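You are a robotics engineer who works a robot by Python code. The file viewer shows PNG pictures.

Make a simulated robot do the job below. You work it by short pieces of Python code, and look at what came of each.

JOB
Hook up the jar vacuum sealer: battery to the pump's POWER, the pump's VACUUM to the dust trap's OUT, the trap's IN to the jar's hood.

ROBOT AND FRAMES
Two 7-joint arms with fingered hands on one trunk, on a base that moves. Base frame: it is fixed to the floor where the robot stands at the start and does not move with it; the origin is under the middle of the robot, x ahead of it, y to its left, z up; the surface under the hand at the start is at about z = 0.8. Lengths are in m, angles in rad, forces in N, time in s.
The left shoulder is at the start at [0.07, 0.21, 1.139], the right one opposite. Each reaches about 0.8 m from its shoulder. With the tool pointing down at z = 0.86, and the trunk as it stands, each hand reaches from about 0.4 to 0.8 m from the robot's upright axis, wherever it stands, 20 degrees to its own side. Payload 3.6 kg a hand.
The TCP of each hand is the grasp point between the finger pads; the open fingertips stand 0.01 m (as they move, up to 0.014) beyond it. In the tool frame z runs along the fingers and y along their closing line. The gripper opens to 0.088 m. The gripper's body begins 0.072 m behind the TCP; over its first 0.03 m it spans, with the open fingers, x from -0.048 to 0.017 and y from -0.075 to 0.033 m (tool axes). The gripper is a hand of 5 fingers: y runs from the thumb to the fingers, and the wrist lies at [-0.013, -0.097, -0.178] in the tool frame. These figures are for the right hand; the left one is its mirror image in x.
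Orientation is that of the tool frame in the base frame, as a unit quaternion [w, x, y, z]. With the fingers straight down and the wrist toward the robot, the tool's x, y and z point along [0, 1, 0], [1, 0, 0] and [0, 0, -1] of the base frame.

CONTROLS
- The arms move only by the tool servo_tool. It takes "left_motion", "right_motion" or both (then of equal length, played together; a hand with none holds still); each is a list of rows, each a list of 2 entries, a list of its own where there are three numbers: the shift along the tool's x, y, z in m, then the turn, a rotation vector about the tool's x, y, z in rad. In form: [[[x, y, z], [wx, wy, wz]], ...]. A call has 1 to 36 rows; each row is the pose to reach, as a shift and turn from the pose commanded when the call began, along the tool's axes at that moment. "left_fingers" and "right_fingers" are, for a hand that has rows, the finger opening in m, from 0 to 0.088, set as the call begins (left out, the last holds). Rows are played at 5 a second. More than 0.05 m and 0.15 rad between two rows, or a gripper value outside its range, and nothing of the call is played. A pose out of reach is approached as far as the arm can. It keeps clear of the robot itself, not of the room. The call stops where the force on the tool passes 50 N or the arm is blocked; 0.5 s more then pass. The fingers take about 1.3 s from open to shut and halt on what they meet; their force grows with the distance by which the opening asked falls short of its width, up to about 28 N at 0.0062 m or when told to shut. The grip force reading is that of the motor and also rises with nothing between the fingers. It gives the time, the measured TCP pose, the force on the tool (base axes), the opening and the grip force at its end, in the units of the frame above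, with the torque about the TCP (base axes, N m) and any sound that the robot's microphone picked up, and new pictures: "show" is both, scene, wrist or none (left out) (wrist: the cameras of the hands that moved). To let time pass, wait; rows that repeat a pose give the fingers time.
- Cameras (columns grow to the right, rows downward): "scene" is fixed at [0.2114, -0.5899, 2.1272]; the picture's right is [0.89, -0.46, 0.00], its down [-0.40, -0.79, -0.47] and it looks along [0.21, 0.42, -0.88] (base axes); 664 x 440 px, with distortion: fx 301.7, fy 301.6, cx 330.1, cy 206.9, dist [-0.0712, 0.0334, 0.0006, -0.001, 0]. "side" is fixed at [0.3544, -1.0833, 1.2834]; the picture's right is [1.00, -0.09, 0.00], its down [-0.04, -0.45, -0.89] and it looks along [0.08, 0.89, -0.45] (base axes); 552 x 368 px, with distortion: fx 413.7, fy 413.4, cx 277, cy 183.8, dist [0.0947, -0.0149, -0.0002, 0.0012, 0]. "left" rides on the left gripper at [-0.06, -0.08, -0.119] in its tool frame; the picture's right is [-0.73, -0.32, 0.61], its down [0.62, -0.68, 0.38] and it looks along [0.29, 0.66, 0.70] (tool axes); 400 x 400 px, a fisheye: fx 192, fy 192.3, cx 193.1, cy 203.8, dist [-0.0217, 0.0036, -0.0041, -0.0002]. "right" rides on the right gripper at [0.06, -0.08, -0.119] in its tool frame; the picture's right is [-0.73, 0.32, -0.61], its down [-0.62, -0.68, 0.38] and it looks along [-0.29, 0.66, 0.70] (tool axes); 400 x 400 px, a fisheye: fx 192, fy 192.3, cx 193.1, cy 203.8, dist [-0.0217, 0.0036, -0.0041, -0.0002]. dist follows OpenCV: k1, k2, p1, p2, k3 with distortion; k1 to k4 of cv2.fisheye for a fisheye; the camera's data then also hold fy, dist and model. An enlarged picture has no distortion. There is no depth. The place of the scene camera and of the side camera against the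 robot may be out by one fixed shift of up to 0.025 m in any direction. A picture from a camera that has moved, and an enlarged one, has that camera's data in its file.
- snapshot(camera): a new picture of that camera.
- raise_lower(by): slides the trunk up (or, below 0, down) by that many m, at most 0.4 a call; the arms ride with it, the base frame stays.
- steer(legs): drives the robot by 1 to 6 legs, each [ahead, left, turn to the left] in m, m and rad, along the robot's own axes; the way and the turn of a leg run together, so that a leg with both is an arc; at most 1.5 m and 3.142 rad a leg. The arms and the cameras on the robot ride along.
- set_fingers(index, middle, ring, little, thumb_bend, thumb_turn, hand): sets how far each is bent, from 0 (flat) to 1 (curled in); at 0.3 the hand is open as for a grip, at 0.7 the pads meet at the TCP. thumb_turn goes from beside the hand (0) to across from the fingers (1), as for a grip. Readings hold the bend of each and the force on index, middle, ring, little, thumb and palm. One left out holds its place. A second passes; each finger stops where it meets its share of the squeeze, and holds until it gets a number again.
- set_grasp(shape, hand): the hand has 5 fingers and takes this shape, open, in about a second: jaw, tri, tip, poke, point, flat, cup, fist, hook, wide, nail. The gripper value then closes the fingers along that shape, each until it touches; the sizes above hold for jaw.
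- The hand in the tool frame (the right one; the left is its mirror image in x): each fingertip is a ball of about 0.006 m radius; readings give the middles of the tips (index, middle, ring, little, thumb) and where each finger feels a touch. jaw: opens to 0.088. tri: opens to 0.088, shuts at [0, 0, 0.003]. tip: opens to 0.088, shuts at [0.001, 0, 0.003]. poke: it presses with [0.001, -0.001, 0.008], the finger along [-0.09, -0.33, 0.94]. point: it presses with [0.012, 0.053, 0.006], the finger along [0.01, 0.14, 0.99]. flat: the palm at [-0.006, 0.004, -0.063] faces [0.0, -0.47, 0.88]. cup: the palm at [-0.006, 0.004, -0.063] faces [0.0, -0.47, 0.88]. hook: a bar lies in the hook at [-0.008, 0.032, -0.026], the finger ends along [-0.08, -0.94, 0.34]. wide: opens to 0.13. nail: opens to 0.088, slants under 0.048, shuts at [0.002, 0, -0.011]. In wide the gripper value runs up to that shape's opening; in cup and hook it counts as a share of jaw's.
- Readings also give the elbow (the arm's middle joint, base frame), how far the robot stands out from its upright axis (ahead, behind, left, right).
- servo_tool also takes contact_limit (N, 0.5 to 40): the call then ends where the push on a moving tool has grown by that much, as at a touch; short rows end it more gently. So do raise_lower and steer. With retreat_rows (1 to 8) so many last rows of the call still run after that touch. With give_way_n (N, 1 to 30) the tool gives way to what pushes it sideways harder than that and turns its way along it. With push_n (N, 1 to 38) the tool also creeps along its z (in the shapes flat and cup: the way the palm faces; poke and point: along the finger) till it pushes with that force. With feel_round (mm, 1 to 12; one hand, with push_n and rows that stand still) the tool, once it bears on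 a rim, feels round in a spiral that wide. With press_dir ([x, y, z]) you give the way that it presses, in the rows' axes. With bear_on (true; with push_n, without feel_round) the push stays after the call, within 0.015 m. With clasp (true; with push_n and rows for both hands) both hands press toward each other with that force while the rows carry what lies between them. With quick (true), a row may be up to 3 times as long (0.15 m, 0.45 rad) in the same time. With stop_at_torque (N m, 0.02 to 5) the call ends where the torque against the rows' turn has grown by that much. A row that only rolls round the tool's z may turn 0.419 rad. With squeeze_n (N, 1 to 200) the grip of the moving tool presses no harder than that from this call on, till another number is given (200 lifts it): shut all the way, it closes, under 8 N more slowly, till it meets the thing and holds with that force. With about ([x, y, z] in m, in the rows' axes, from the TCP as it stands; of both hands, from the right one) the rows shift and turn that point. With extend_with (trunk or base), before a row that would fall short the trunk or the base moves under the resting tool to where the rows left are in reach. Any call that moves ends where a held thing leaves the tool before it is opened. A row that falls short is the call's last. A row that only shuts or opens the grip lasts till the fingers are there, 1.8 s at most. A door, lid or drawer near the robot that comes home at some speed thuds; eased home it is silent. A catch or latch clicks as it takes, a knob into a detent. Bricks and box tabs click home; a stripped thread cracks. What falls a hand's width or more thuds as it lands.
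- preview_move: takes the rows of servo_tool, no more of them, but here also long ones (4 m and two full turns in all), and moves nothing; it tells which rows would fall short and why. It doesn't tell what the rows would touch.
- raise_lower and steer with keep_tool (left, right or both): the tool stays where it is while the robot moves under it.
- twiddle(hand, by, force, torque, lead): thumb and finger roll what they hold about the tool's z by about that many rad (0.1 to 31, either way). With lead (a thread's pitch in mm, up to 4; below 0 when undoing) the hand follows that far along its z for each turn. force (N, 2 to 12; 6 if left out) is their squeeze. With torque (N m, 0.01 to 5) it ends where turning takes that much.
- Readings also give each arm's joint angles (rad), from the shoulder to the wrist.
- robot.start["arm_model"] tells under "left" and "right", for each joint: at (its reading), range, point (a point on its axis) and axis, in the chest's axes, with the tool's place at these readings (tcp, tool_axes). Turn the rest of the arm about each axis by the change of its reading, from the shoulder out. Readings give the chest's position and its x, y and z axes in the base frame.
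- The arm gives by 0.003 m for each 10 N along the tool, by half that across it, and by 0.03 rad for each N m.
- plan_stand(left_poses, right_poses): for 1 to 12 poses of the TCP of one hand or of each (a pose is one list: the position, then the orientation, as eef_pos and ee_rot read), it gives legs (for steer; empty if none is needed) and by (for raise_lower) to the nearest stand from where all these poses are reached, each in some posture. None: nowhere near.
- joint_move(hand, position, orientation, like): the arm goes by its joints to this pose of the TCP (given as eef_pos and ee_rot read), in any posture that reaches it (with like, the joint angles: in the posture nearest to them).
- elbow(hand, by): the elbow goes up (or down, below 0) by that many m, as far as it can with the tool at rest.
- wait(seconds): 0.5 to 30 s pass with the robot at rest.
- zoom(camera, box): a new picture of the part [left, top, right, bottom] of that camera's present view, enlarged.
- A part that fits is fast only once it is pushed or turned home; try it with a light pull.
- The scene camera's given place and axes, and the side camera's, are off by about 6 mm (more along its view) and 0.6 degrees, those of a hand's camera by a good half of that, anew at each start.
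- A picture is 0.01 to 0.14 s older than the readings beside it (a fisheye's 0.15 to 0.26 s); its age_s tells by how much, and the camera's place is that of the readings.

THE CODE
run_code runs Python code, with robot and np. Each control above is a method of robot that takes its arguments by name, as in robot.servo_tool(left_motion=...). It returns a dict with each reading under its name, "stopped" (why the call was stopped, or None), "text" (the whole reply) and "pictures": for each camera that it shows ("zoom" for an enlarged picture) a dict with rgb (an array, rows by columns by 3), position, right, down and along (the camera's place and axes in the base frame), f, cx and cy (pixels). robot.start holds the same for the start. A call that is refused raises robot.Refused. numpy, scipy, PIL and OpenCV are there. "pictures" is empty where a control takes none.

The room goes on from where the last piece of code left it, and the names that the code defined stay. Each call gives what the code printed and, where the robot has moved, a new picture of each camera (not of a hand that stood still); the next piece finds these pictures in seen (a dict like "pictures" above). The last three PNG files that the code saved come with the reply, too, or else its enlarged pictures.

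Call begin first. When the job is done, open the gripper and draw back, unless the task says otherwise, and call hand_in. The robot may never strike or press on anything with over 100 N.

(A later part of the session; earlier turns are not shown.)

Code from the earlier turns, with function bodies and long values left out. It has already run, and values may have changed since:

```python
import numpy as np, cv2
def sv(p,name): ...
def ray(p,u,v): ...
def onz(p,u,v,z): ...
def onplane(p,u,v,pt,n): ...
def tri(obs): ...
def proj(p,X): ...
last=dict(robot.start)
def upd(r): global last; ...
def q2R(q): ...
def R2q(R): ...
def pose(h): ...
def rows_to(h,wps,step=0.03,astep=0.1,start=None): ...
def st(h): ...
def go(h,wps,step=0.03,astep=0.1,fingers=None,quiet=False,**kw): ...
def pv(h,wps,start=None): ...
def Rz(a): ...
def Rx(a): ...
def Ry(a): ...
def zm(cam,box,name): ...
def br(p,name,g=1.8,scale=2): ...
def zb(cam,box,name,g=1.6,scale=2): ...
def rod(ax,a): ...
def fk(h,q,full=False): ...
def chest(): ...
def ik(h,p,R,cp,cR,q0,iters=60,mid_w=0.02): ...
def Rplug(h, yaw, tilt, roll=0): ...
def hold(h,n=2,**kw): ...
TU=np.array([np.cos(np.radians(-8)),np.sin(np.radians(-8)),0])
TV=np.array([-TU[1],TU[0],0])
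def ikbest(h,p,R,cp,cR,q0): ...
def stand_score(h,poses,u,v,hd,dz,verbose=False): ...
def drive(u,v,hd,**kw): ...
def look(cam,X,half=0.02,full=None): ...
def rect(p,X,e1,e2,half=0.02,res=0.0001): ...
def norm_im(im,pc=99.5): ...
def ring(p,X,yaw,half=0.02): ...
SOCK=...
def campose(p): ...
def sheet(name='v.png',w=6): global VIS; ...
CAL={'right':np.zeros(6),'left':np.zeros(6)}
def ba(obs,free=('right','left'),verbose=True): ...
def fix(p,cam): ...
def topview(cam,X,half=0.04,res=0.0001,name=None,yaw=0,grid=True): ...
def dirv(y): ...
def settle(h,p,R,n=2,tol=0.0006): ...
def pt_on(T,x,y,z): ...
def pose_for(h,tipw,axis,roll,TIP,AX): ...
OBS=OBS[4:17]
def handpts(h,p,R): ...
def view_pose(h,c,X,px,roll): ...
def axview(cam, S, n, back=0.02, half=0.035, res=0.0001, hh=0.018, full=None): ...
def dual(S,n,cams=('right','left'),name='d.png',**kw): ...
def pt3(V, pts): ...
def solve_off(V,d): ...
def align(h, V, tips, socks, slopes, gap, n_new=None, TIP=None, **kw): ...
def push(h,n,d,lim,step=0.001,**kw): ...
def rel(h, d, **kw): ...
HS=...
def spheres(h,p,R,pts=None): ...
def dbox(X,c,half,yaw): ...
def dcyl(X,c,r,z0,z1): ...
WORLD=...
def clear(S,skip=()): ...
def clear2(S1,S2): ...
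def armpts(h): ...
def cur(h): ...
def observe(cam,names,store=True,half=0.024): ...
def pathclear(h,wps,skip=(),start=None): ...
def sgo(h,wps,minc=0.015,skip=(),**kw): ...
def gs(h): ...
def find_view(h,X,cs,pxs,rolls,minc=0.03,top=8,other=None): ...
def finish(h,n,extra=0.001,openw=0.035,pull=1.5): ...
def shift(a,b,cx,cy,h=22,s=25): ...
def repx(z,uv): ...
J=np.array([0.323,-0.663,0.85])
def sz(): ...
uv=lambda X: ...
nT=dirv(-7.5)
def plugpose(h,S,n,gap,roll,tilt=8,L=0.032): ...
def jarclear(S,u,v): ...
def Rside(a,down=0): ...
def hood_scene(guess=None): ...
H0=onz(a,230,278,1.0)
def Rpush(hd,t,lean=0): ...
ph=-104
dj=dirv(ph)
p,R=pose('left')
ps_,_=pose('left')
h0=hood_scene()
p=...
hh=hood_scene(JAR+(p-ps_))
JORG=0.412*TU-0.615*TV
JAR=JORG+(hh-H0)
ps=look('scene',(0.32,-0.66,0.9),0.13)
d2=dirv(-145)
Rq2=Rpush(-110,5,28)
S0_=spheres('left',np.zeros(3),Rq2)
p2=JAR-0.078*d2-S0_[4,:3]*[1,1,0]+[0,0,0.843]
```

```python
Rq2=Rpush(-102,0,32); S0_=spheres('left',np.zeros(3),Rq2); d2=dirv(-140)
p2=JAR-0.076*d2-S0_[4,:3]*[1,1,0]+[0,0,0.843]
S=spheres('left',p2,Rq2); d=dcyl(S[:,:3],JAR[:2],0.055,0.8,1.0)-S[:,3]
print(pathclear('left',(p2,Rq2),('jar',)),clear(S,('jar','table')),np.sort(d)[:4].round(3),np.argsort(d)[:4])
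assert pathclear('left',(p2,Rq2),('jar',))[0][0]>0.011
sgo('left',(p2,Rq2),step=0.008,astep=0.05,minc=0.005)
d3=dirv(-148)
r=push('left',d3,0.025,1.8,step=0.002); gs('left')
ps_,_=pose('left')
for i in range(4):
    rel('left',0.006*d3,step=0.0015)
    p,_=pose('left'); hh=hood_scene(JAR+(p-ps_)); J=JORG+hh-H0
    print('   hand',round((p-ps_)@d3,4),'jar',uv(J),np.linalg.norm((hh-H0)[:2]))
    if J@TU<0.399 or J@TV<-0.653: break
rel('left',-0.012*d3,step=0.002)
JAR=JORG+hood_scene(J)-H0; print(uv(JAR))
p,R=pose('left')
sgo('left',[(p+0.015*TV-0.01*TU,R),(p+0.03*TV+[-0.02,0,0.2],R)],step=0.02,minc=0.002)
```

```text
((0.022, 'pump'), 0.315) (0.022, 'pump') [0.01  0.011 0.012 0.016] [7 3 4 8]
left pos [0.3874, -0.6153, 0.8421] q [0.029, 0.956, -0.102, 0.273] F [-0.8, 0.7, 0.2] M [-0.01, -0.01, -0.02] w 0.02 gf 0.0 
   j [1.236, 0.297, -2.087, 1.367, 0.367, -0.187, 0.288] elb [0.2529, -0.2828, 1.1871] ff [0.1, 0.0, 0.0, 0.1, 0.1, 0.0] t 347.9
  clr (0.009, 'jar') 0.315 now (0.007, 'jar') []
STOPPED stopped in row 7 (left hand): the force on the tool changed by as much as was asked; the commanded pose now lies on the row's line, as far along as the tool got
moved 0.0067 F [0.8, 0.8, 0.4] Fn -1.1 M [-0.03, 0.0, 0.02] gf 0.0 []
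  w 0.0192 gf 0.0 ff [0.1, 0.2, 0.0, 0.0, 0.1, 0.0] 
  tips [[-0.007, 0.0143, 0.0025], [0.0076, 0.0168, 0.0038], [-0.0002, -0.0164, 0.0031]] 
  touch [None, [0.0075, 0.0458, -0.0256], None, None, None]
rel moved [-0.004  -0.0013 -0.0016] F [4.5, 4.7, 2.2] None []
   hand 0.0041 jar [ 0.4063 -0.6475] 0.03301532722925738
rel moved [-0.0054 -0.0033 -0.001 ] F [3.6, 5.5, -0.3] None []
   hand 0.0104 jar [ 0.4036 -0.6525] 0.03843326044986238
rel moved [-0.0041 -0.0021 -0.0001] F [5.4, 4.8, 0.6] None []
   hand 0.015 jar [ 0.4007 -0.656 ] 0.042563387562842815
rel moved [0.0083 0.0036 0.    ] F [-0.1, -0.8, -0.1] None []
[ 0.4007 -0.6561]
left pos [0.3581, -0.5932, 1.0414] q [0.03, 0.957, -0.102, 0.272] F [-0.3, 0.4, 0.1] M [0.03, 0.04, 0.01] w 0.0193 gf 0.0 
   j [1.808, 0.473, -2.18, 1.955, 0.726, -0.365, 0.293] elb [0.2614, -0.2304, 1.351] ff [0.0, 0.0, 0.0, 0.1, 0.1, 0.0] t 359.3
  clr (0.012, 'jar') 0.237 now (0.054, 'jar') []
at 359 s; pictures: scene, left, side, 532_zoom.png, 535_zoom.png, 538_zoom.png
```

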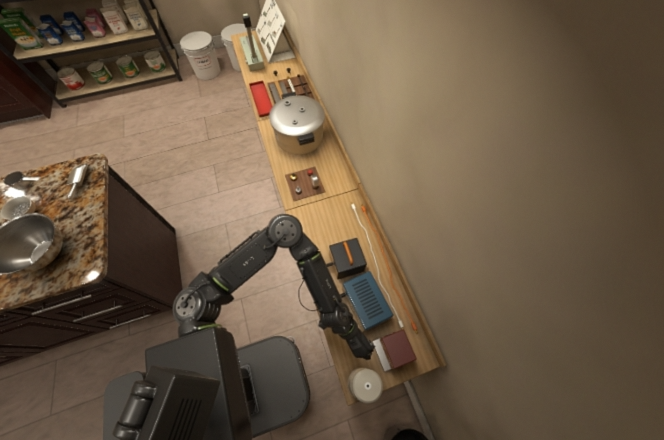

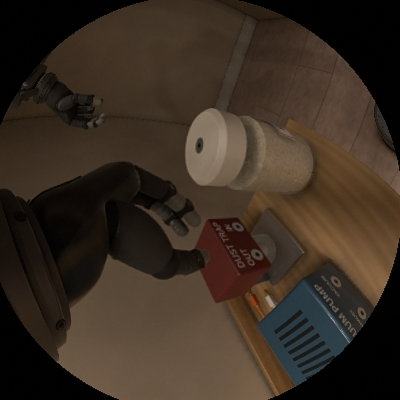

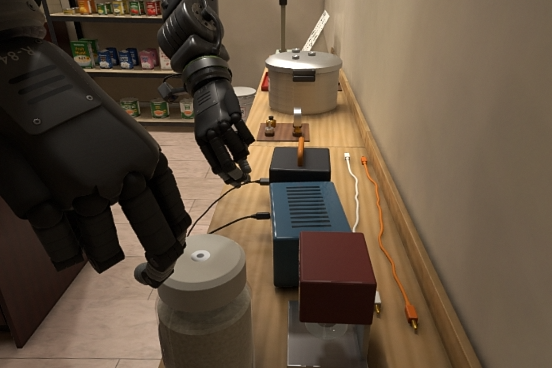

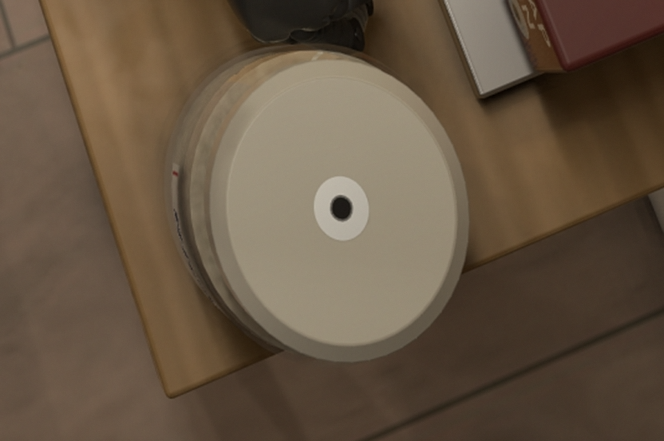

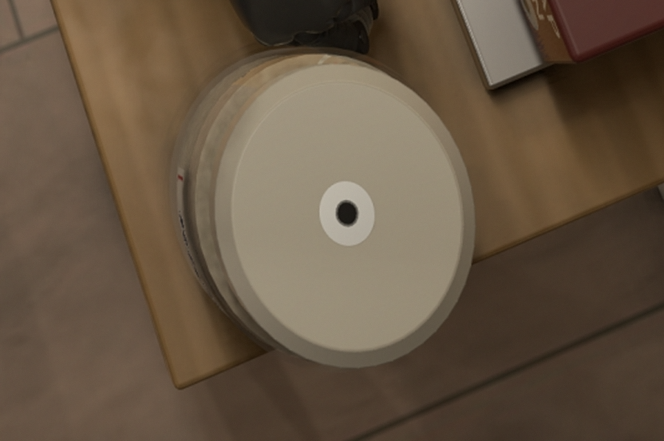

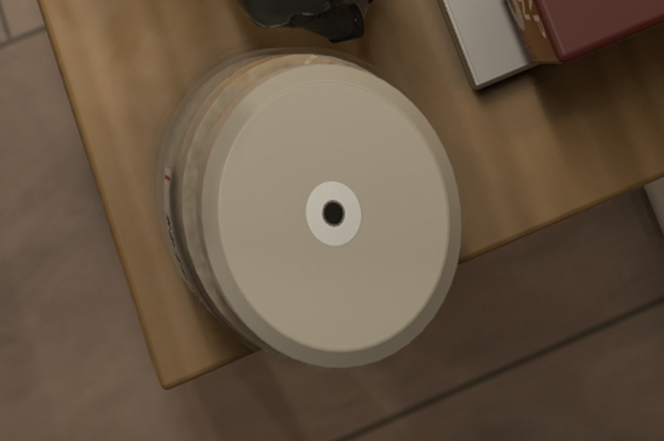

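```python
SOCK['OUT'][1]=SOCK['IN'][1]=-7.5
observe('left',['OUT','IN','VAC'])
sgo('left',((0.33,-0.50,1.06),Rplug('left',-110,5,0)),step=0.03); upd(robot.wait(seconds=0.5))
observe('left',['OUT','IN'])
sgo('left',((0.30,-0.48,0.98),Rplug('left',-75,5,0)),step=0.03); upd(robot.wait(seconds=0.5))
observe('left',['OUT','IN']); sheet()
cal,P=ba(OBS); CAL.update(cal)
for n in P: SOCK[n][0]=P[n]
d=SOCK['OUT'][0]-SOCK['IN'][0]; print(np.linalg.norm(d),np.degrees(np.arctan2(d[0],d[1])))
Tt=topview('left',np.array([0.47,-0.66,0.952]),half=0.08,res=0.0002,name='t1.png',yaw=-7.5)
sgo('left',((0.33,-0.33,1.13),Rplug('left',-70,10,-10)),step=0.03)
```

```text
32 left OUT [ 0.4306 -0.623   0.9067] {'score': 0.8276, 'r': 0.0106, 'res': 0.2149} True
33 left IN [ 0.4227 -0.6826  0.9062] {'score': 0.8178, 'r': 0.0106, 'res': 0.2172} True
34 left VAC [ 0.4016 -0.5119  0.8504] {'score': 0.8385, 'r': 0.0105, 'res': 0.2691} True
left pos [0.3319, -0.4999, 1.0602] q [0.026, 0.82, 0.571, -0.034] F [0.5, 1.0, -0.1] M [0.0, 0.01, 0.01] w 0.0193 gf 0.1 
   j [1.546, 0.768, -1.768, 2.238, 0.777, -1.197, 1.475] elb [0.2335, -0.1518, 1.2878] ff [0.0, 0.1, 0.1, 0.1, 0.0, 0.0] t 363.0
  clr (0.056, 'jar') 0.237 now (0.145, 'jar') []
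35 left OUT [ 0.4305 -0.6234  0.905 ] {'score': 0.8215, 'r': 0.0106, 'res': 0.3128} True
36 left IN [ 0.4227 -0.683   0.9038] {'score': 0.8074, 'r': 0.0107, 'res': 0.3013} True
left pos [0.3003, -0.4803, 0.9802] q [0.037, 0.608, 0.793, -0.024] F [0.2, -0.5, -0.6] M [0.02, -0.05, -0.01] w 0.0193 gf 0.1 
   j [1.712, 0.417, -2.253, 2.225, 0.719, -1.421, 2.485] elb [0.2656, -0.2471, 1.3217] ff [0.1, 0.0, 0.0, 0.0, 0.0, 0.0] t 365.6
  clr (0.107, 'pump') 0.251 now (0.107, 'pump') []
37 left OUT [ 0.4303 -0.6247  0.9023] {'score': 0.7985, 'r': 0.0107, 'res': 0.2127} True
38 left IN [ 0.4225 -0.6846  0.9018] {'score': 0.7877, 'r': 0.0107, 'res': 0.1894} True
right [-0.0005  0.0022  0.0042 -0.0017  0.0027 -0.0017] sd [0.0012 0.0013 0.0012 0.0047 0.0049 0.0037]
left [0.0041 0.0012 0.0034 0.0045 0.0023 0.0043] sd [0.0012 0.0012 0.0012 0.0035 0.0035 0.0036]
BAT [ 0.4237 -0.2408  0.8504] sd [0.0008 0.0007 0.001 ]
EXH [ 0.4053 -0.447   0.8466] sd [0.0008 0.0005 0.0016]
IN [ 0.4243 -0.6854  0.902 ] sd [0.0034 0.0032 0.0044]
OUT [ 0.4319 -0.6251  0.9023] sd [0.0012 0.001  0.0018]
POW [ 0.4078 -0.3812  0.8469] sd [0.0006 0.0006 0.0012]
VAC [ 0.4025 -0.513   0.8459] sd [0.0008 0.0006 0.0016]
res [1.1 1.3 1.3 1.1 0.1 0.1 0.3 0.6 0.3 0.6 1.1 1.7 1.1 0.8 1.  0.9 1.1 0.7 0.4 0.5 0.3 0.2 0.7 0.6 0.8 0.6 0.9 0.7 0.8 0.2 0.6 1.3 0.6 0.5 0.5 0.5 0.3 0.5 0.5]
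0.0607623772532234 7.198515553429159
left pos [0.328, -0.3303, 1.1303] q [0.02, 0.561, 0.819, -0.123] F [-0.6, 0.7, -0.1] M [0.01, -0.01, -0.01] w 0.0193 gf 0.0 
   j [2.335, 1.155, -2.332, 2.351, 1.246, -1.223, 1.773] elb [0.1193, -0.0582, 1.3812] ff [0.1, 0.1, 0.1, 0.0, 0.0, 0.0] t 368.3
  clr (0.111, 'pump') 0.26 now (0.205, 'handle') []
at 368 s; pictures: scene, left, side, v.png, t1.png
```

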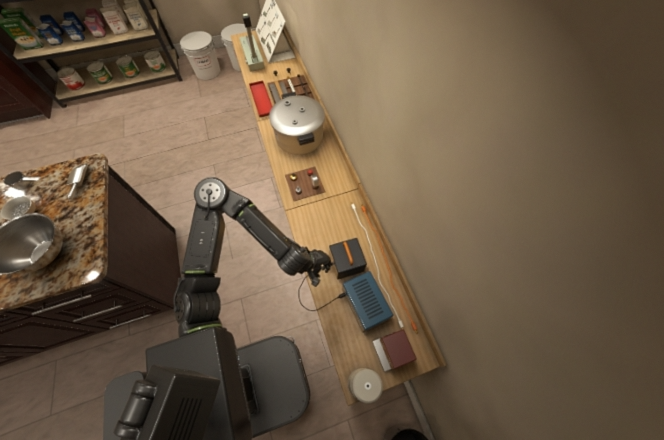

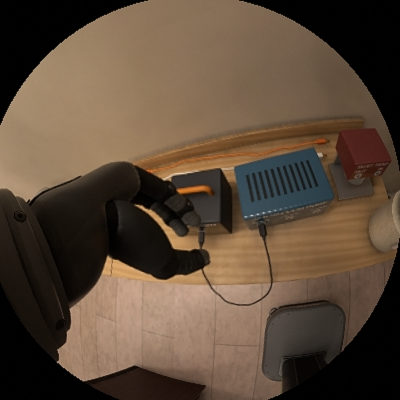

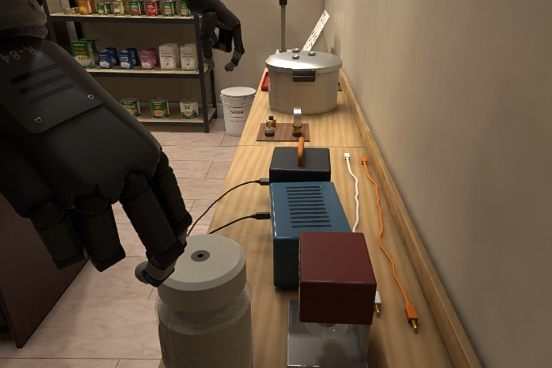

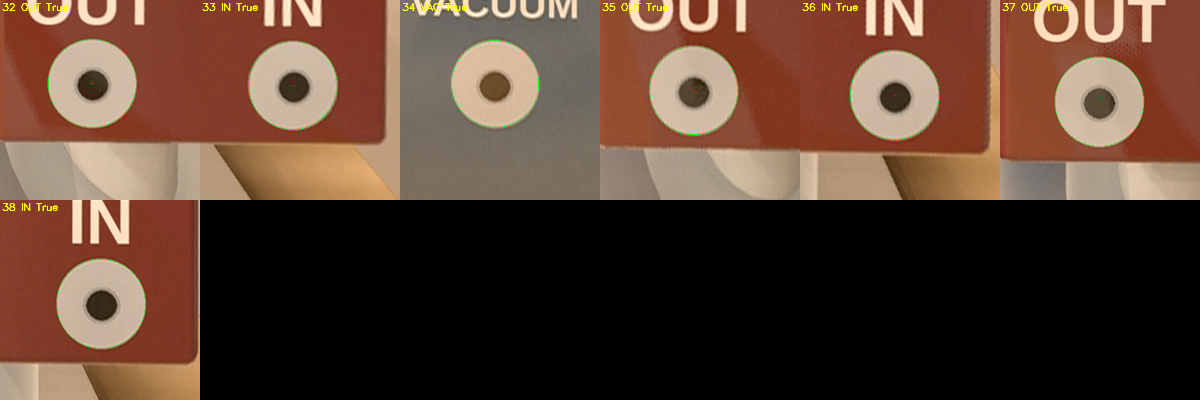

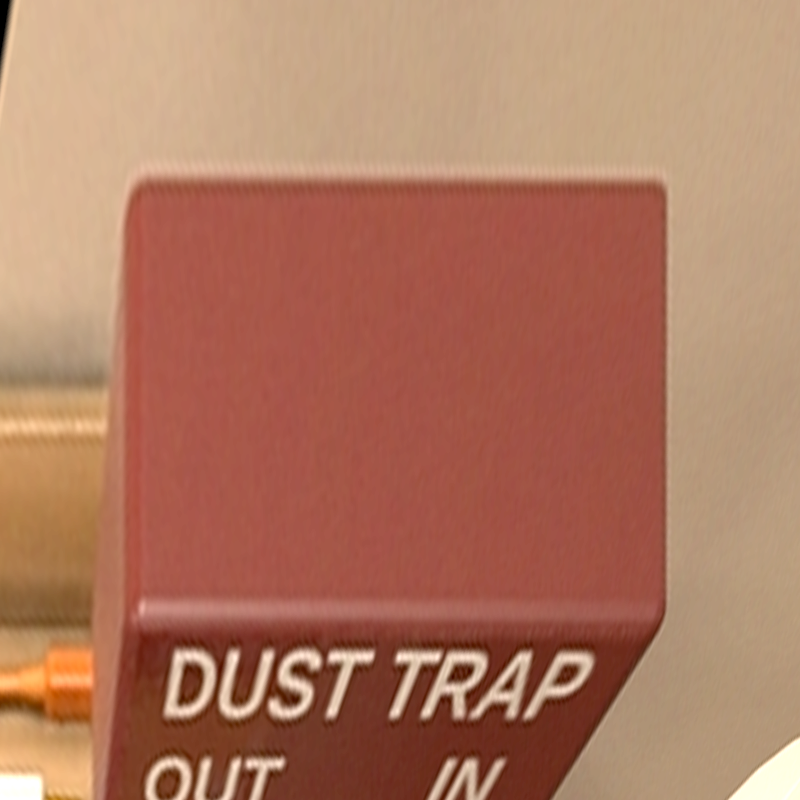

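```python
drive(-0.03,0.2,-8); st('right'); st('left'); print(last['chest position'],clear(cur('left')),clear(cur('right')))
upd(robot.set_grasp(shape='tri',hand='right')); hold('right',5,fingers=0.028)
Cw=np.array([0.655,-0.02,0.808])
wps=[((0.50,-0.10,1.08),Rplug('right',70,8,0)),((0.60,-0.04,0.90),Rplug('right',75,8,0))]
pv('right',wps)
sgo('right',wps,step=0.03); upd(robot.wait(seconds=0.5))
T1=topview('right',np.array([0.675,-0.03,0.808]),half=0.06,res=0.00015,name='t1.png',yaw=-8)
```

```text
drive None [0.0067, 0.1929, -0.14] want [-0.0019  0.2022] -0.13962634015954636 [0.514, 0.267, 0.553, 0.572]
right pos [0.4211, -0.1758, 1.1298] q [-0.115, 0.896, 0.427, 0.043] F [0.5, 0.4, -0.2] M [-0.01, 0.01, -0.04] w 0.0283 gf 0.1 
   j [1.429, 1.335, -1.333, 2.161, 1.164, -1.417, 1.424] elb [0.0983, -0.3249, 1.2863] ff [0.0, 0.1, 0.0, 0.0, 0.1, 0.0] t 372.5
left pos [0.4644, 0.3688, 1.1299] q [0.02, 0.563, 0.817, -0.122] F [-0.2, -0.4, -0.3] M [0.02, -0.03, 0.0] w 0.0193 gf 0.1 
   j [2.334, 1.154, -2.332, 2.349, 1.246, -1.223, 1.773] elb [0.2574, 0.6467, 1.3773] ff [0.1, 0.0, 0.1, 0.0, 0.1, 0.0] t 372.5
[0.0054, 0.1943, 1.2942] (0.087, 'cooker') (0.17, 'handle')
every row is in reach
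right fingertips at the last pose, as now bent (base frame): [[0.621, -0.037, 0.898], [0.617, -0.051, 0.896], [0.587, -0.064, 0.942], [0.584, -0.074, 0.946], [0.58, -0.034, 0.897]]
right pos [0.6017, -0.0394, 0.9008] q [-0.043, 0.79, 0.609, 0.055] F [-0.6, 0.3, -0.5] M [-0.02, 0.01, -0.02] w 0.0279 gf 0.0 
   j [1.119, 0.576, -1.564, 1.346, 0.646, -0.836, 1.292] elb [0.2621, -0.2036, 1.1753] ff [0.1, 0.0, 0.0, 0.1, 0.0, 0.0] t 380.1
  clr (0.089, 'table') 0.297 now (0.089, 'wall') []
at 381 s; pictures: scene, right, left, side, t1.png
```

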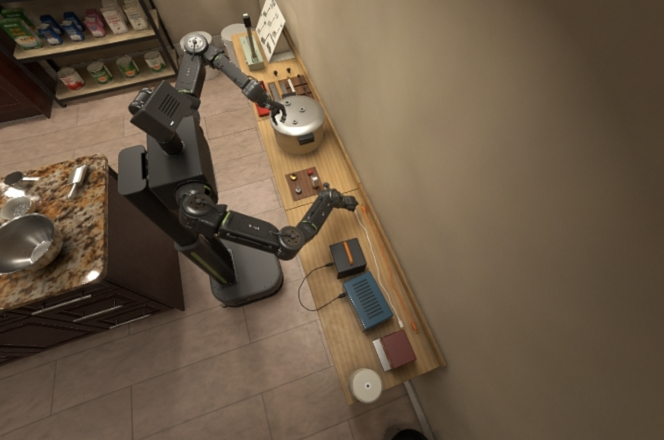

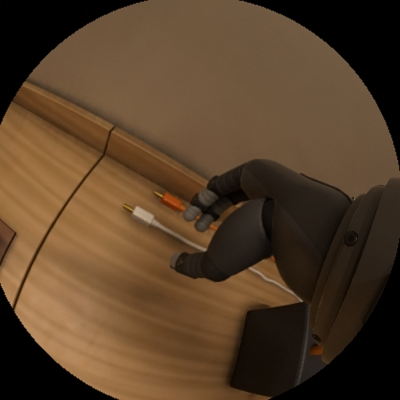

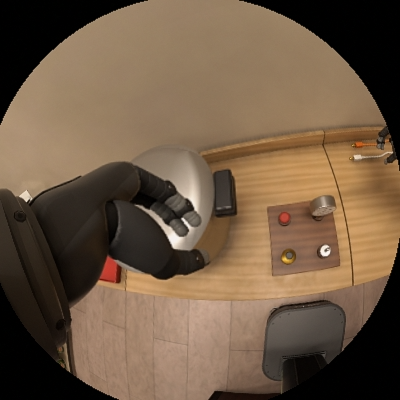

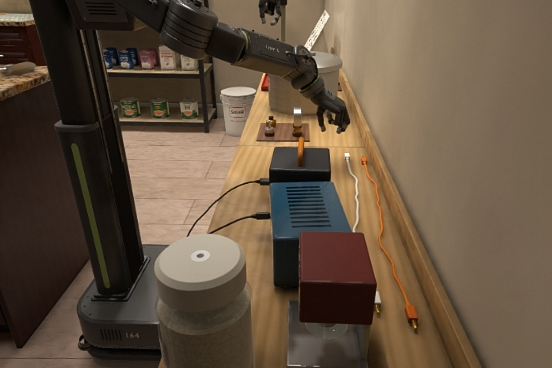

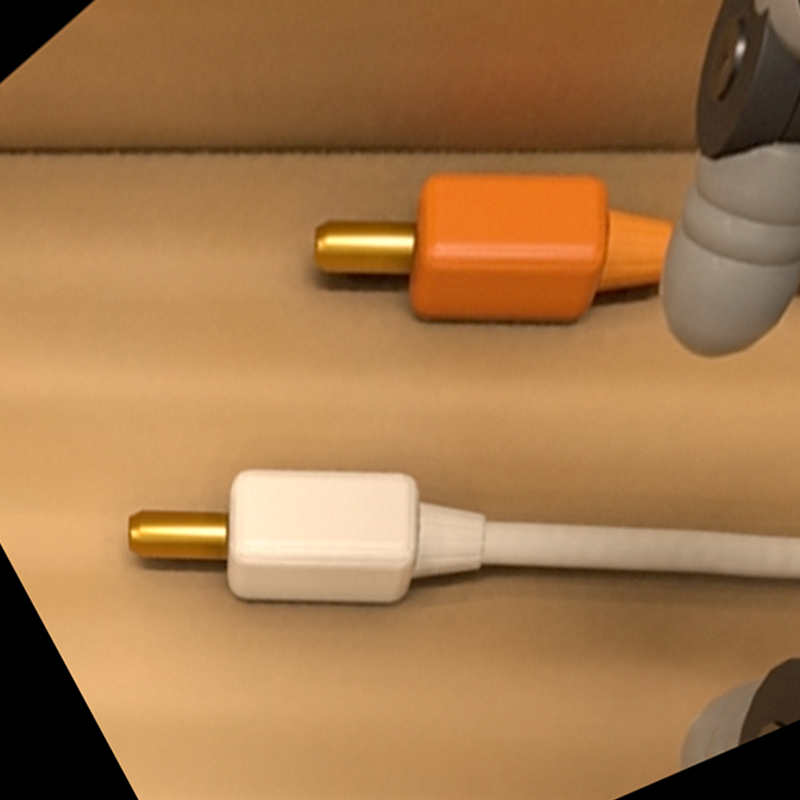

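```python
C=T1[1](322,537); Co=T1[1](508,248); print(C,uv(C),uv(Co),'rail',uv(pt_on(T1,300,152,0.801)))
def approach(h,C,yawp,tilt=8,back=0.003,openw=0.026,zt=0.801,minc=0.008):
    Rg=Rplug(h,yawp,tilt); G=np.array([C[0],C[1],zt+0.007])-back*dirv(yawp)
    sgo(h,[(G+[0,0,0.045],Rg),(G+[0,0,0.022],Rg)],step=0.012,skip=('table',),fingers=openw,minc=minc); settle(h,G+[0,0,0.022],Rg); upd(robot.wait(seconds=0.5))
    return G,Rg,topview(h,np.array([C[0],C[1],zt+0.007]),name='t1.png',yaw=yawp-90 if h=='right' else yawp+90)
WORLD['rail']=lambda X:dbox(X,0.722*TU+0.5*TV+[0,0,0.82],(0.012,1.21,0.022),-8)
yawp=82.2
G,Rg,T2=approach('right',C,yawp)
```

```text
[ 0.6562 -0.0156  0.808 ] [0.652  0.0759] [0.6953 0.048 ] rail [0.7156 0.0787]
right pos [0.6553, -0.0174, 0.8273] q [-0.046, 0.753, 0.654, 0.054] F [0.1, 0.6, -0.7] M [0.02, 0.0, -0.03] w 0.0267 gf 0.1 
   j [1.045, 0.206, -1.56, 0.614, 0.974, -0.48, 0.773] elb [0.3029, -0.0938, 1.1404] ff [0.0, 0.0, 0.0, 0.1, 0.0, 0.1] t 383.1
  clr (0.015, 'rail') 0.329 now (0.015, 'rail') []
at 386 s; pictures: scene, right, side, t1.png
```

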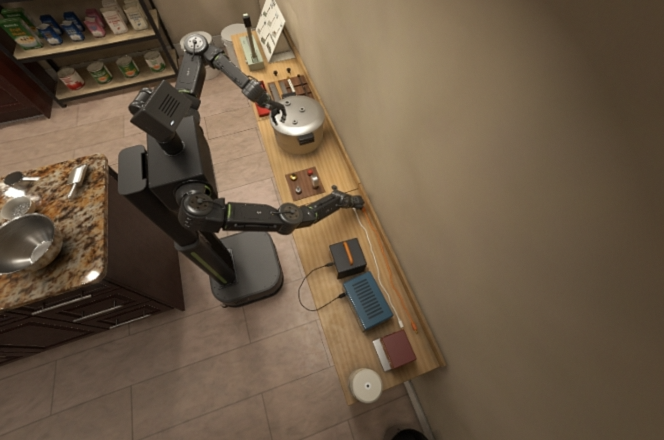

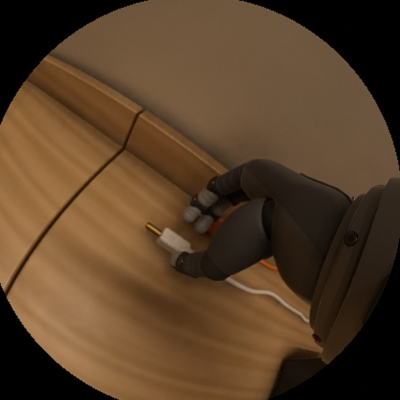

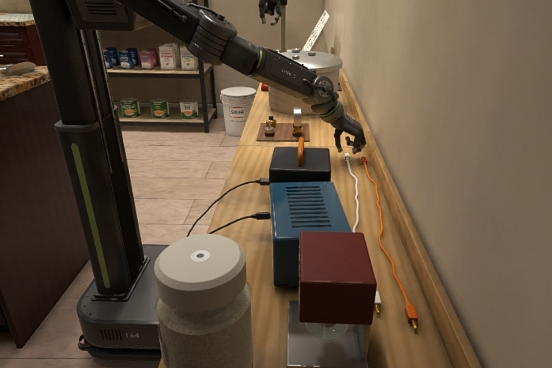

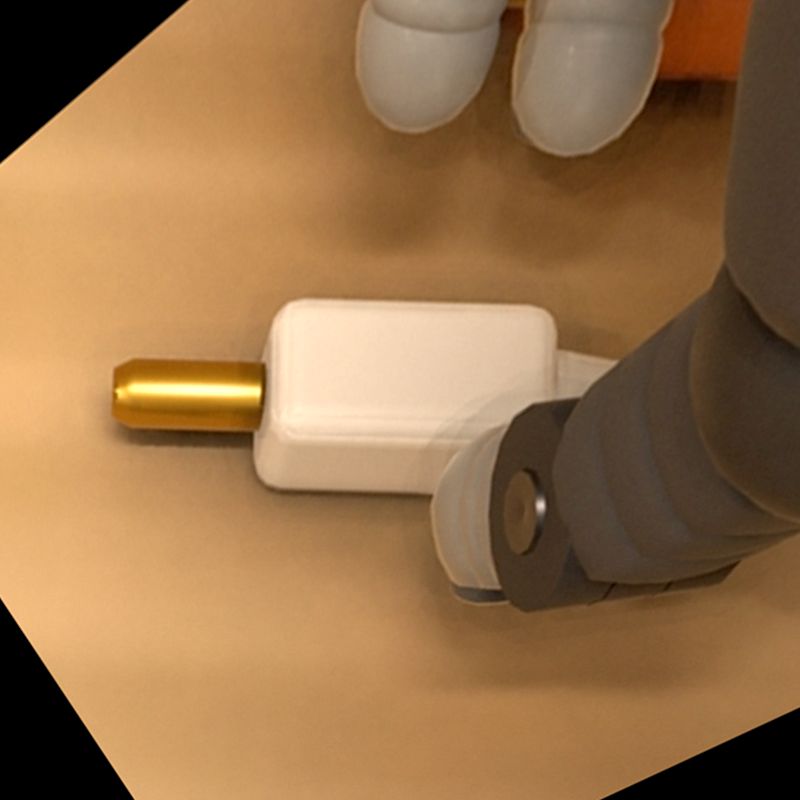

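```python
yawp=81.3; Rg=Rplug('right',yawp,8); G=G+0.0002*dirv(yawp-90)-0.0003*dirv(yawp)
def descend(h,G,Rg,yawp,C):
    settle(h,G+[0,0,0.018],Rg)
    r=go(h,(G+[0,0,-0.004],Rg),step=0.0015,contact_limit=4)
    gs(h)
    return topview(h,C,name='t2.png',yaw=yawp-90 if h=='right' else yawp+90)
T4=descend('right',G,Rg,yawp,C)
```

```text
STOPPED stopped in row 15 (right hand): the force on the tool changed by as much as was asked; the commanded pose now lies on the row's line, as far along as the tool got
right pos [0.6573, -0.0204, 0.8119] q [-0.042, 0.756, 0.651, 0.053] F [-0.2, -0.7, 2.6] M [-0.05, -0.04, -0.01] w 0.026 gf 0.0 
   j [1.014, 0.103, -1.513, 0.403, 1.08, -0.417, 0.593] elb [0.2986, -0.0637, 1.134] ff [0.1, 3.3, 0.0, 0.1, 0.0, 0.0] t 390.5
  w 0.026 gf 0.0 ff [0.1, 3.3, 0.0, 0.1, 0.0, 0.0] 
  tips [[0.0073, 0.0189, 0.0027], [-0.0063, 0.0174, 0.0025], [-0.0001, -0.0193, 0.0029]] 
  touch [None, [-0.0108, 0.0159, 0.0098], None, None, None]
at 390 s; pictures: scene, right, side, t2.png
```

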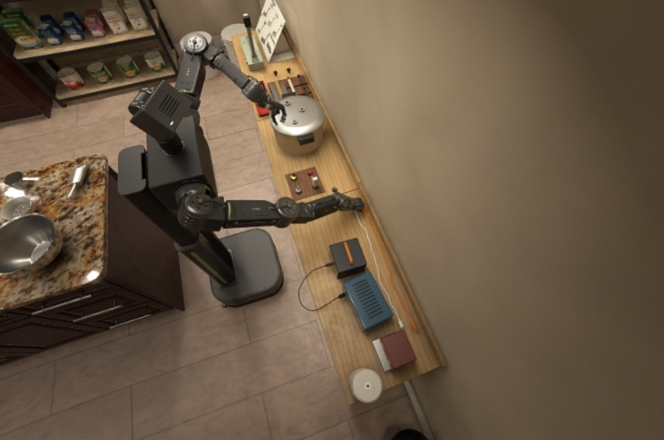

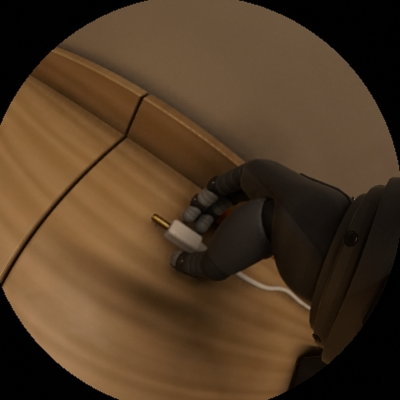

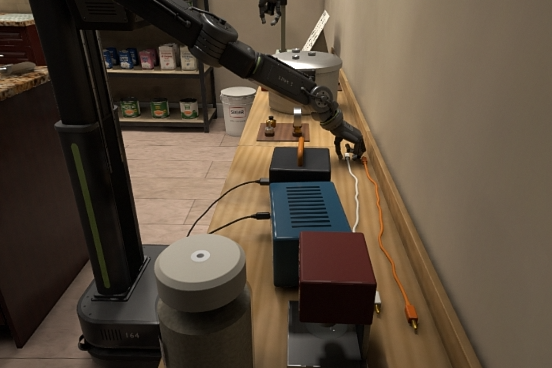

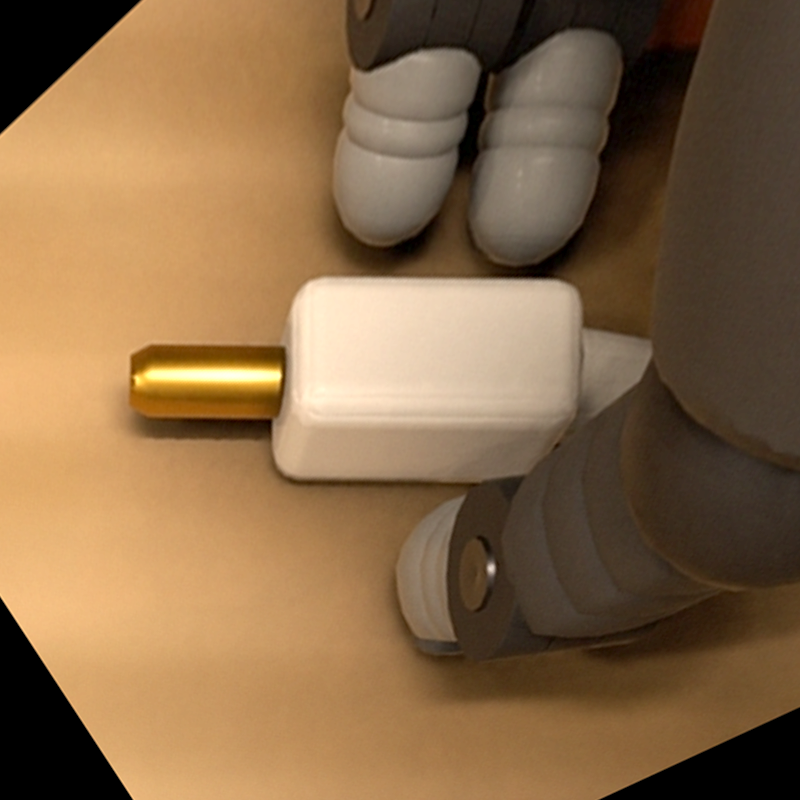

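```python
def pinch(h,C,yawp,d,sq=10):
    rel(h,np.array(d))
    hold(h,8,fingers=0.005,squeeze_n=sq); gs(h)
    pg,_=pose(h); print('  at',pg)
    rel(h,np.array([0,0,0.007]),step=0.002)
    upd(robot.wait(seconds=2)); gs(h)
    p,R=pose(h)
    T=topview(h,C+p-pg,name='t2.png',yaw=yawp-90 if h=='right' else yawp+90)
    return pg,T
pg,T5=pinch('right',C,yawp,0.0008*dirv(yawp)+[0,0,-0.001])
```

```text
rel moved [-0.0001  0.0003 -0.0006] F [-0.3, -1.6, 4.5] None []
  w 0.0106 gf 10.0 ff [5.3, 5.9, 0.0, 0.0, 8.8, 0.1] 
  tips [[0.0075, 0.0117, 0.0032], [-0.0068, 0.0125, 0.002], [0.0, -0.0105, 0.002]] 
  touch [[0.0073, 0.0074, 0.0024], [-0.0083, 0.0091, 0.0052], None, None, [0.0004, -0.0069, 0.0014]]
  at [ 0.656  -0.0188  0.8109]
rel moved [ 0.0001 -0.0005  0.003 ] F [0.3, -0.3, -0.9] None []
  w 0.0101 gf 10.3 ff [5.2, 3.6, 0.0, 0.1, 8.8, 0.1] 
  tips [[0.0075, 0.0117, 0.0032], [-0.0068, 0.0125, 0.002], [0.0, -0.0105, 0.002]] 
  touch [[0.0072, 0.0068, 0.0031], [-0.0068, 0.008, 0.003], None, None, [0.0008, -0.0066, 0.002]]
at 397 s; pictures: scene, right, side, t2.png
```

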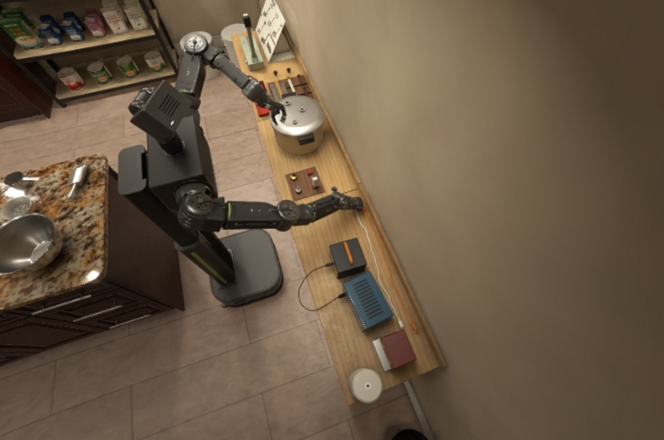

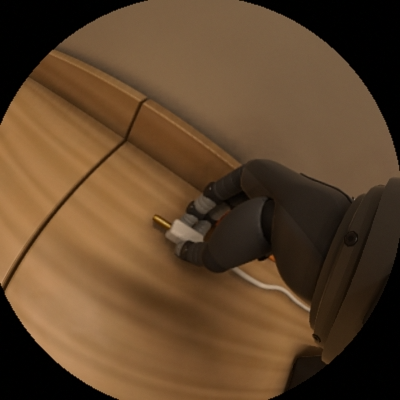

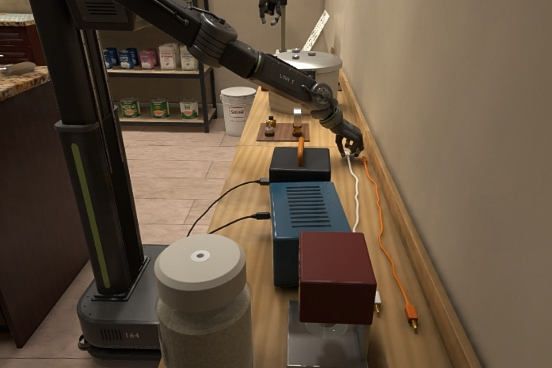

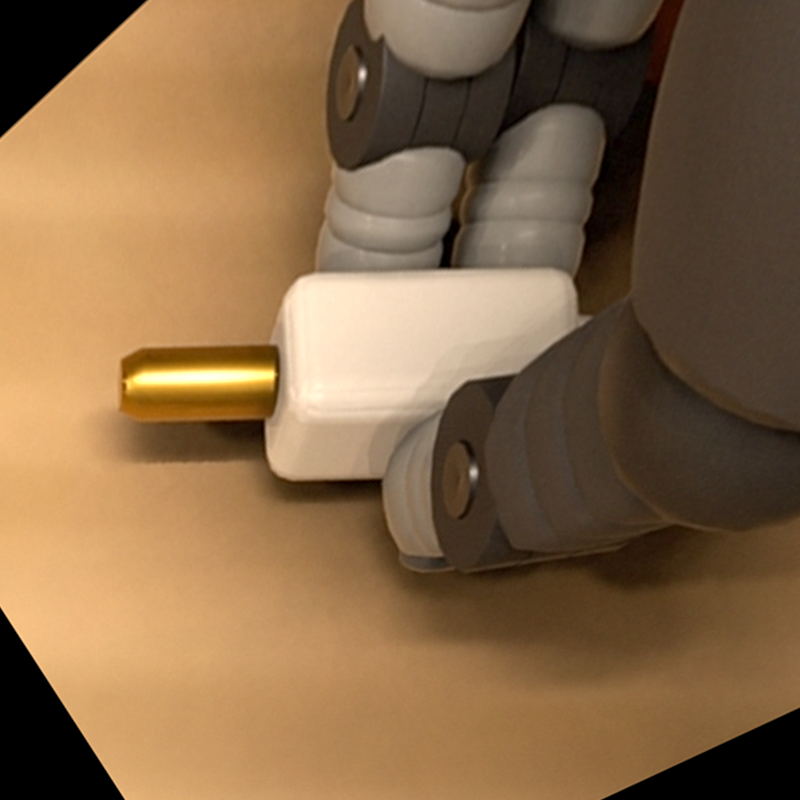

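```python
p,R=pose('right')
tipw=pt_on(T5,120,385,0.808+p[2]-pg[2]); TIP=R.T@(tipw-p); AX=R.T@dirv(yawp+0.6); print(TIP,AX)
W=lambda u,v,z:u*TU+v*TV+np.array([0,0,z])
# park the left hand farther left and back
sgo('left',(W(0.33,0.58,1.17),Rplug('left',-50,10,-10)),step=0.03)
wps=[(W(0.645,0.085,0.86),Rplug('right',82,10)),(W(0.63,0.14,1.0),Rplug('right',82,25)),(W(0.60,0.17,1.15),Rplug('right',82,45)),(W(0.57,0.16,1.30),Rplug('right',82,60))]
pv('right',wps); print(pathclear('right',wps,('table',)))
sgo('right',wps[:2],step=0.008,astep=0.04,skip=('table',),minc=0.008); gs('right')
ps=look('scene',(0.5,-0.25,0.85),0.38); br(ps,'z2.png',1.1,1.5)
```

```text
[0.0304 0.0012 0.0071] [ 0.9907 -0.0079  0.1361]
left pos [0.4408, 0.4374, 1.149] q [0.031, 0.498, 0.859, -0.118] F [-0.2, 0.5, -0.1] M [0.0, 0.0, -0.01] w 0.0193 gf 0.1 
   j [2.66, 1.44, -2.532, 2.428, 1.257, -1.426, 1.684] elb [0.1927, 0.6862, 1.3342] ff [0.1, 0.0, 0.0, 0.0, 0.1, 0.0] t 398.8
  clr (0.089, 'cooker') 0.357 now (0.106, 'cooker') ['left hand out of reach, approached as far as the arm can: row 3 (row 3: joint 3, 6 at its end (1 is at the shoulder); short by 0.011 m and 0.017 rad)']
Traceback (most recent call last):
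  File "code85", line 6, in <module>
    sgo('left',(W(0.33,0.58,1.17),Rplug('left',-50,10,-10)),step=0.03)
    ~~~^^^^^^^^^^^^^^^^^^^^^^^^^^^^^^^^^^^^^^^^^^^^^^^^^^^^^^^^^^^^^^^
  File "code35", line 31, in sgo
    if any('out of reach' in l for l in short): raise Exception('short')
                                                ^^^^^^^^^^^^^^^^^^^^^^^^
Exception: short
at 399 s; pictures: scene, left, side
```

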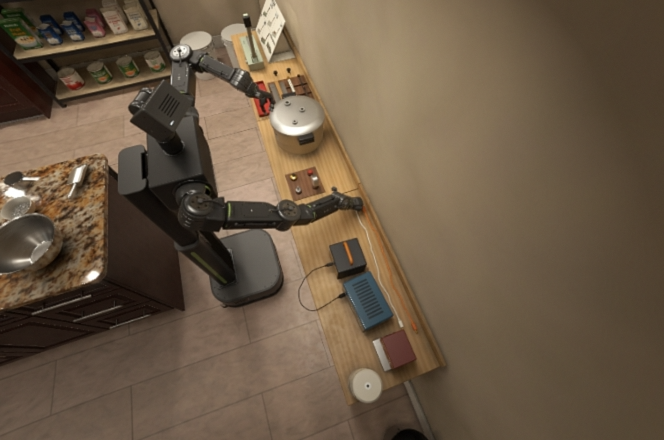

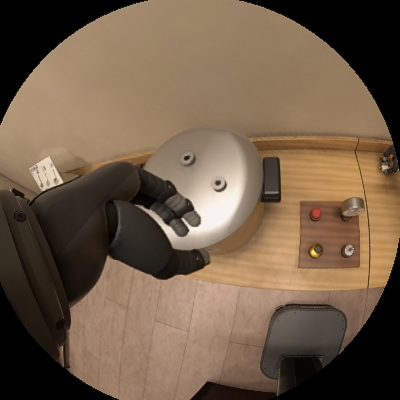

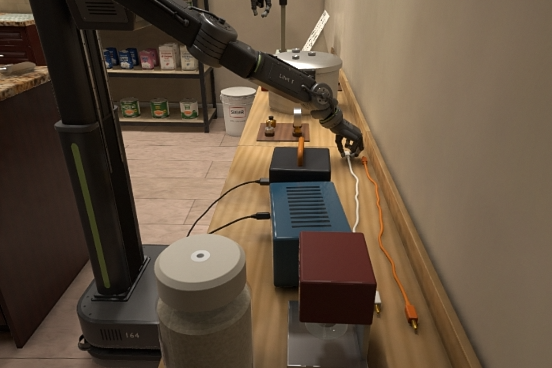

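```python
wps=[(W(0.645,0.085,0.86),Rplug('right',82,10)),(W(0.63,0.14,1.0),Rplug('right',82,25)),(W(0.60,0.17,1.15),Rplug('right',82,45)),(W(0.57,0.16,1.30),Rplug('right',82,60))]
pv('right',wps); print(pathclear('right',wps,('table',)))
sgo('right',wps[:2],step=0.008,astep=0.04,skip=('table',),minc=0.008); gs('right')
ps=look('scene',(0.5,-0.25,0.85),0.38); br(ps,'z2.png',1.1,1.5)
```

```text
every row is in reach
right fingertips at the last pose, as now bent (base frame): [[0.6, 0.081, 1.307], [0.6, 0.074, 1.295], [0.576, 0.019, 1.311], [0.574, 0.011, 1.305], [0.577, 0.079, 1.301]]
((0.014, 'rail'), 0.295)
right pos [0.6436, 0.0491, 1.0027] q [-0.145, 0.738, 0.639, 0.164] F [-0.2, -0.7, -0.9] M [-0.01, -0.03, 0.01] w 0.012 gf 10.2 
   j [1.211, 0.492, -1.417, 1.316, 0.976, -0.754, 1.1] elb [0.2921, -0.1783, 1.1964] ff [5.1, 3.0, 0.1, 0.0, 8.3, 0.0] t 405.2
  clr (0.014, 'rail') 0.328 now (0.058, 'wall') []
  w 0.012 gf 10.2 ff [5.1, 3.0, 0.1, 0.0, 8.3, 0.0] 
  tips [[0.0074, 0.01, 0.0029], [-0.0068, 0.011, 0.0021], [-0.0008, -0.0113, 0.0026]] 
  touch [[0.0071, 0.0052, 0.0022], [-0.0077, 0.0069, 0.0019], None, None, [0.0006, -0.0072, 0.0016]]
at 405 s; pictures: scene, right, side, z2.png
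```

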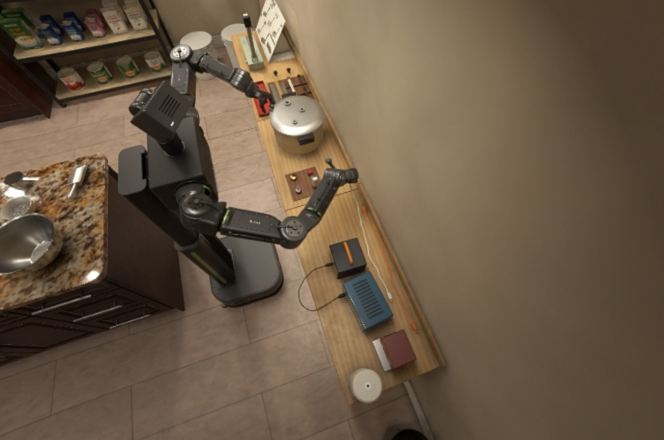

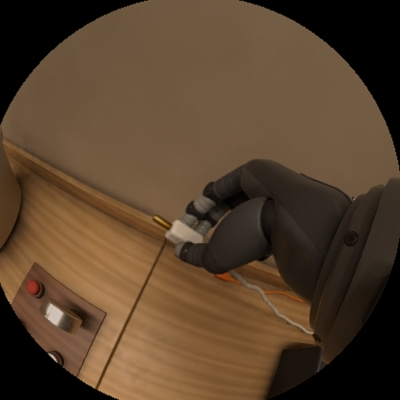

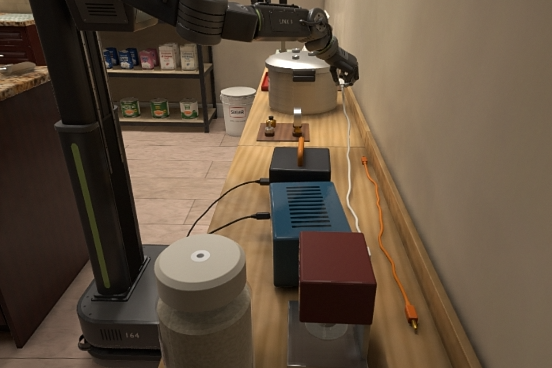

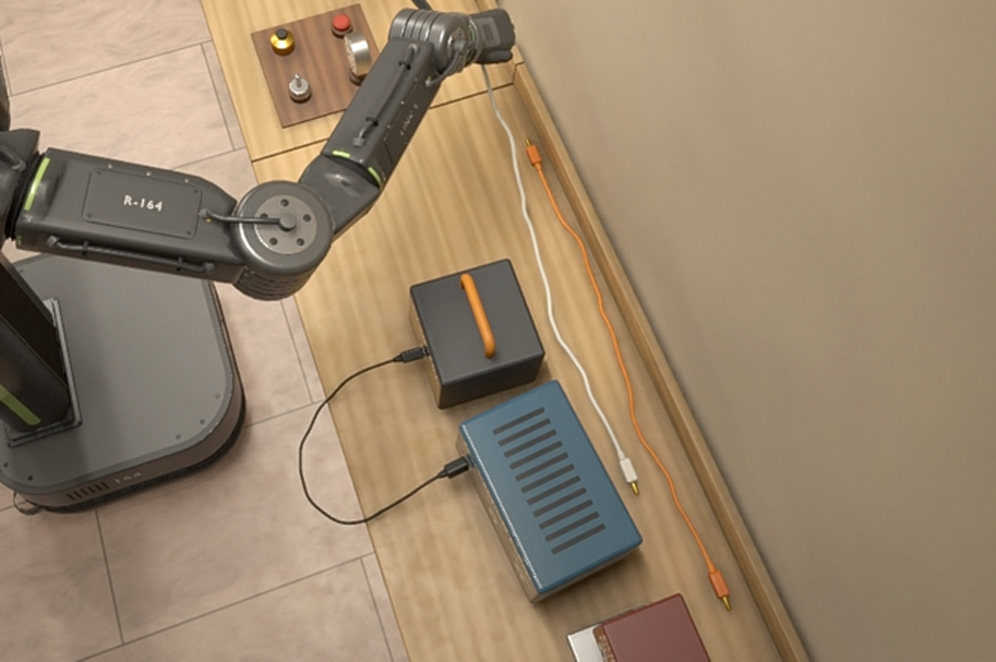

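```python
wps=[(W(0.62,0.17,1.15),Rplug('right',82,45)),(W(0.61,0.17,1.28),Rplug('right',82,58))]
sgo('right',wps,step=0.009,astep=0.04); gs('right')
ps=look('scene',(0.5,-0.1,0.95),0.38); br(ps,'z2.png',1.1,1.5)
ps=look('side',(0.55,-0.1,0.95),0.25); br(ps,'z1.png',1.1,1.5)
```

```text
right pos [0.6283, 0.0857, 1.2796] q [-0.318, 0.659, 0.576, 0.365] F [0.1, 0.1, -0.2] M [0.0, 0.03, 0.03] w 0.0115 gf 9.7 
   j [1.393, 0.611, -1.089, 1.534, 1.395, -0.805, 1.213] elb [0.2821, -0.2152, 1.2639] ff [5.1, 3.0, 0.0, 0.1, 8.2, 0.0] t 412.0
  clr (0.059, 'wall') 0.304 now (0.079, 'wall') []
  w 0.0115 gf 9.7 ff [5.1, 3.0, 0.0, 0.1, 8.2, 0.0] 
  tips [[0.0074, 0.01, 0.0029], [-0.0068, 0.011, 0.0021], [-0.0005, -0.012, 0.0019]] 
  touch [[0.0063, 0.0057, 0.0022], [-0.008, 0.0075, 0.0019], None, None, [0.0001, -0.0071, 0.0018]]
at 412 s; pictures: scene, right, side, z2.png, z1.png
```

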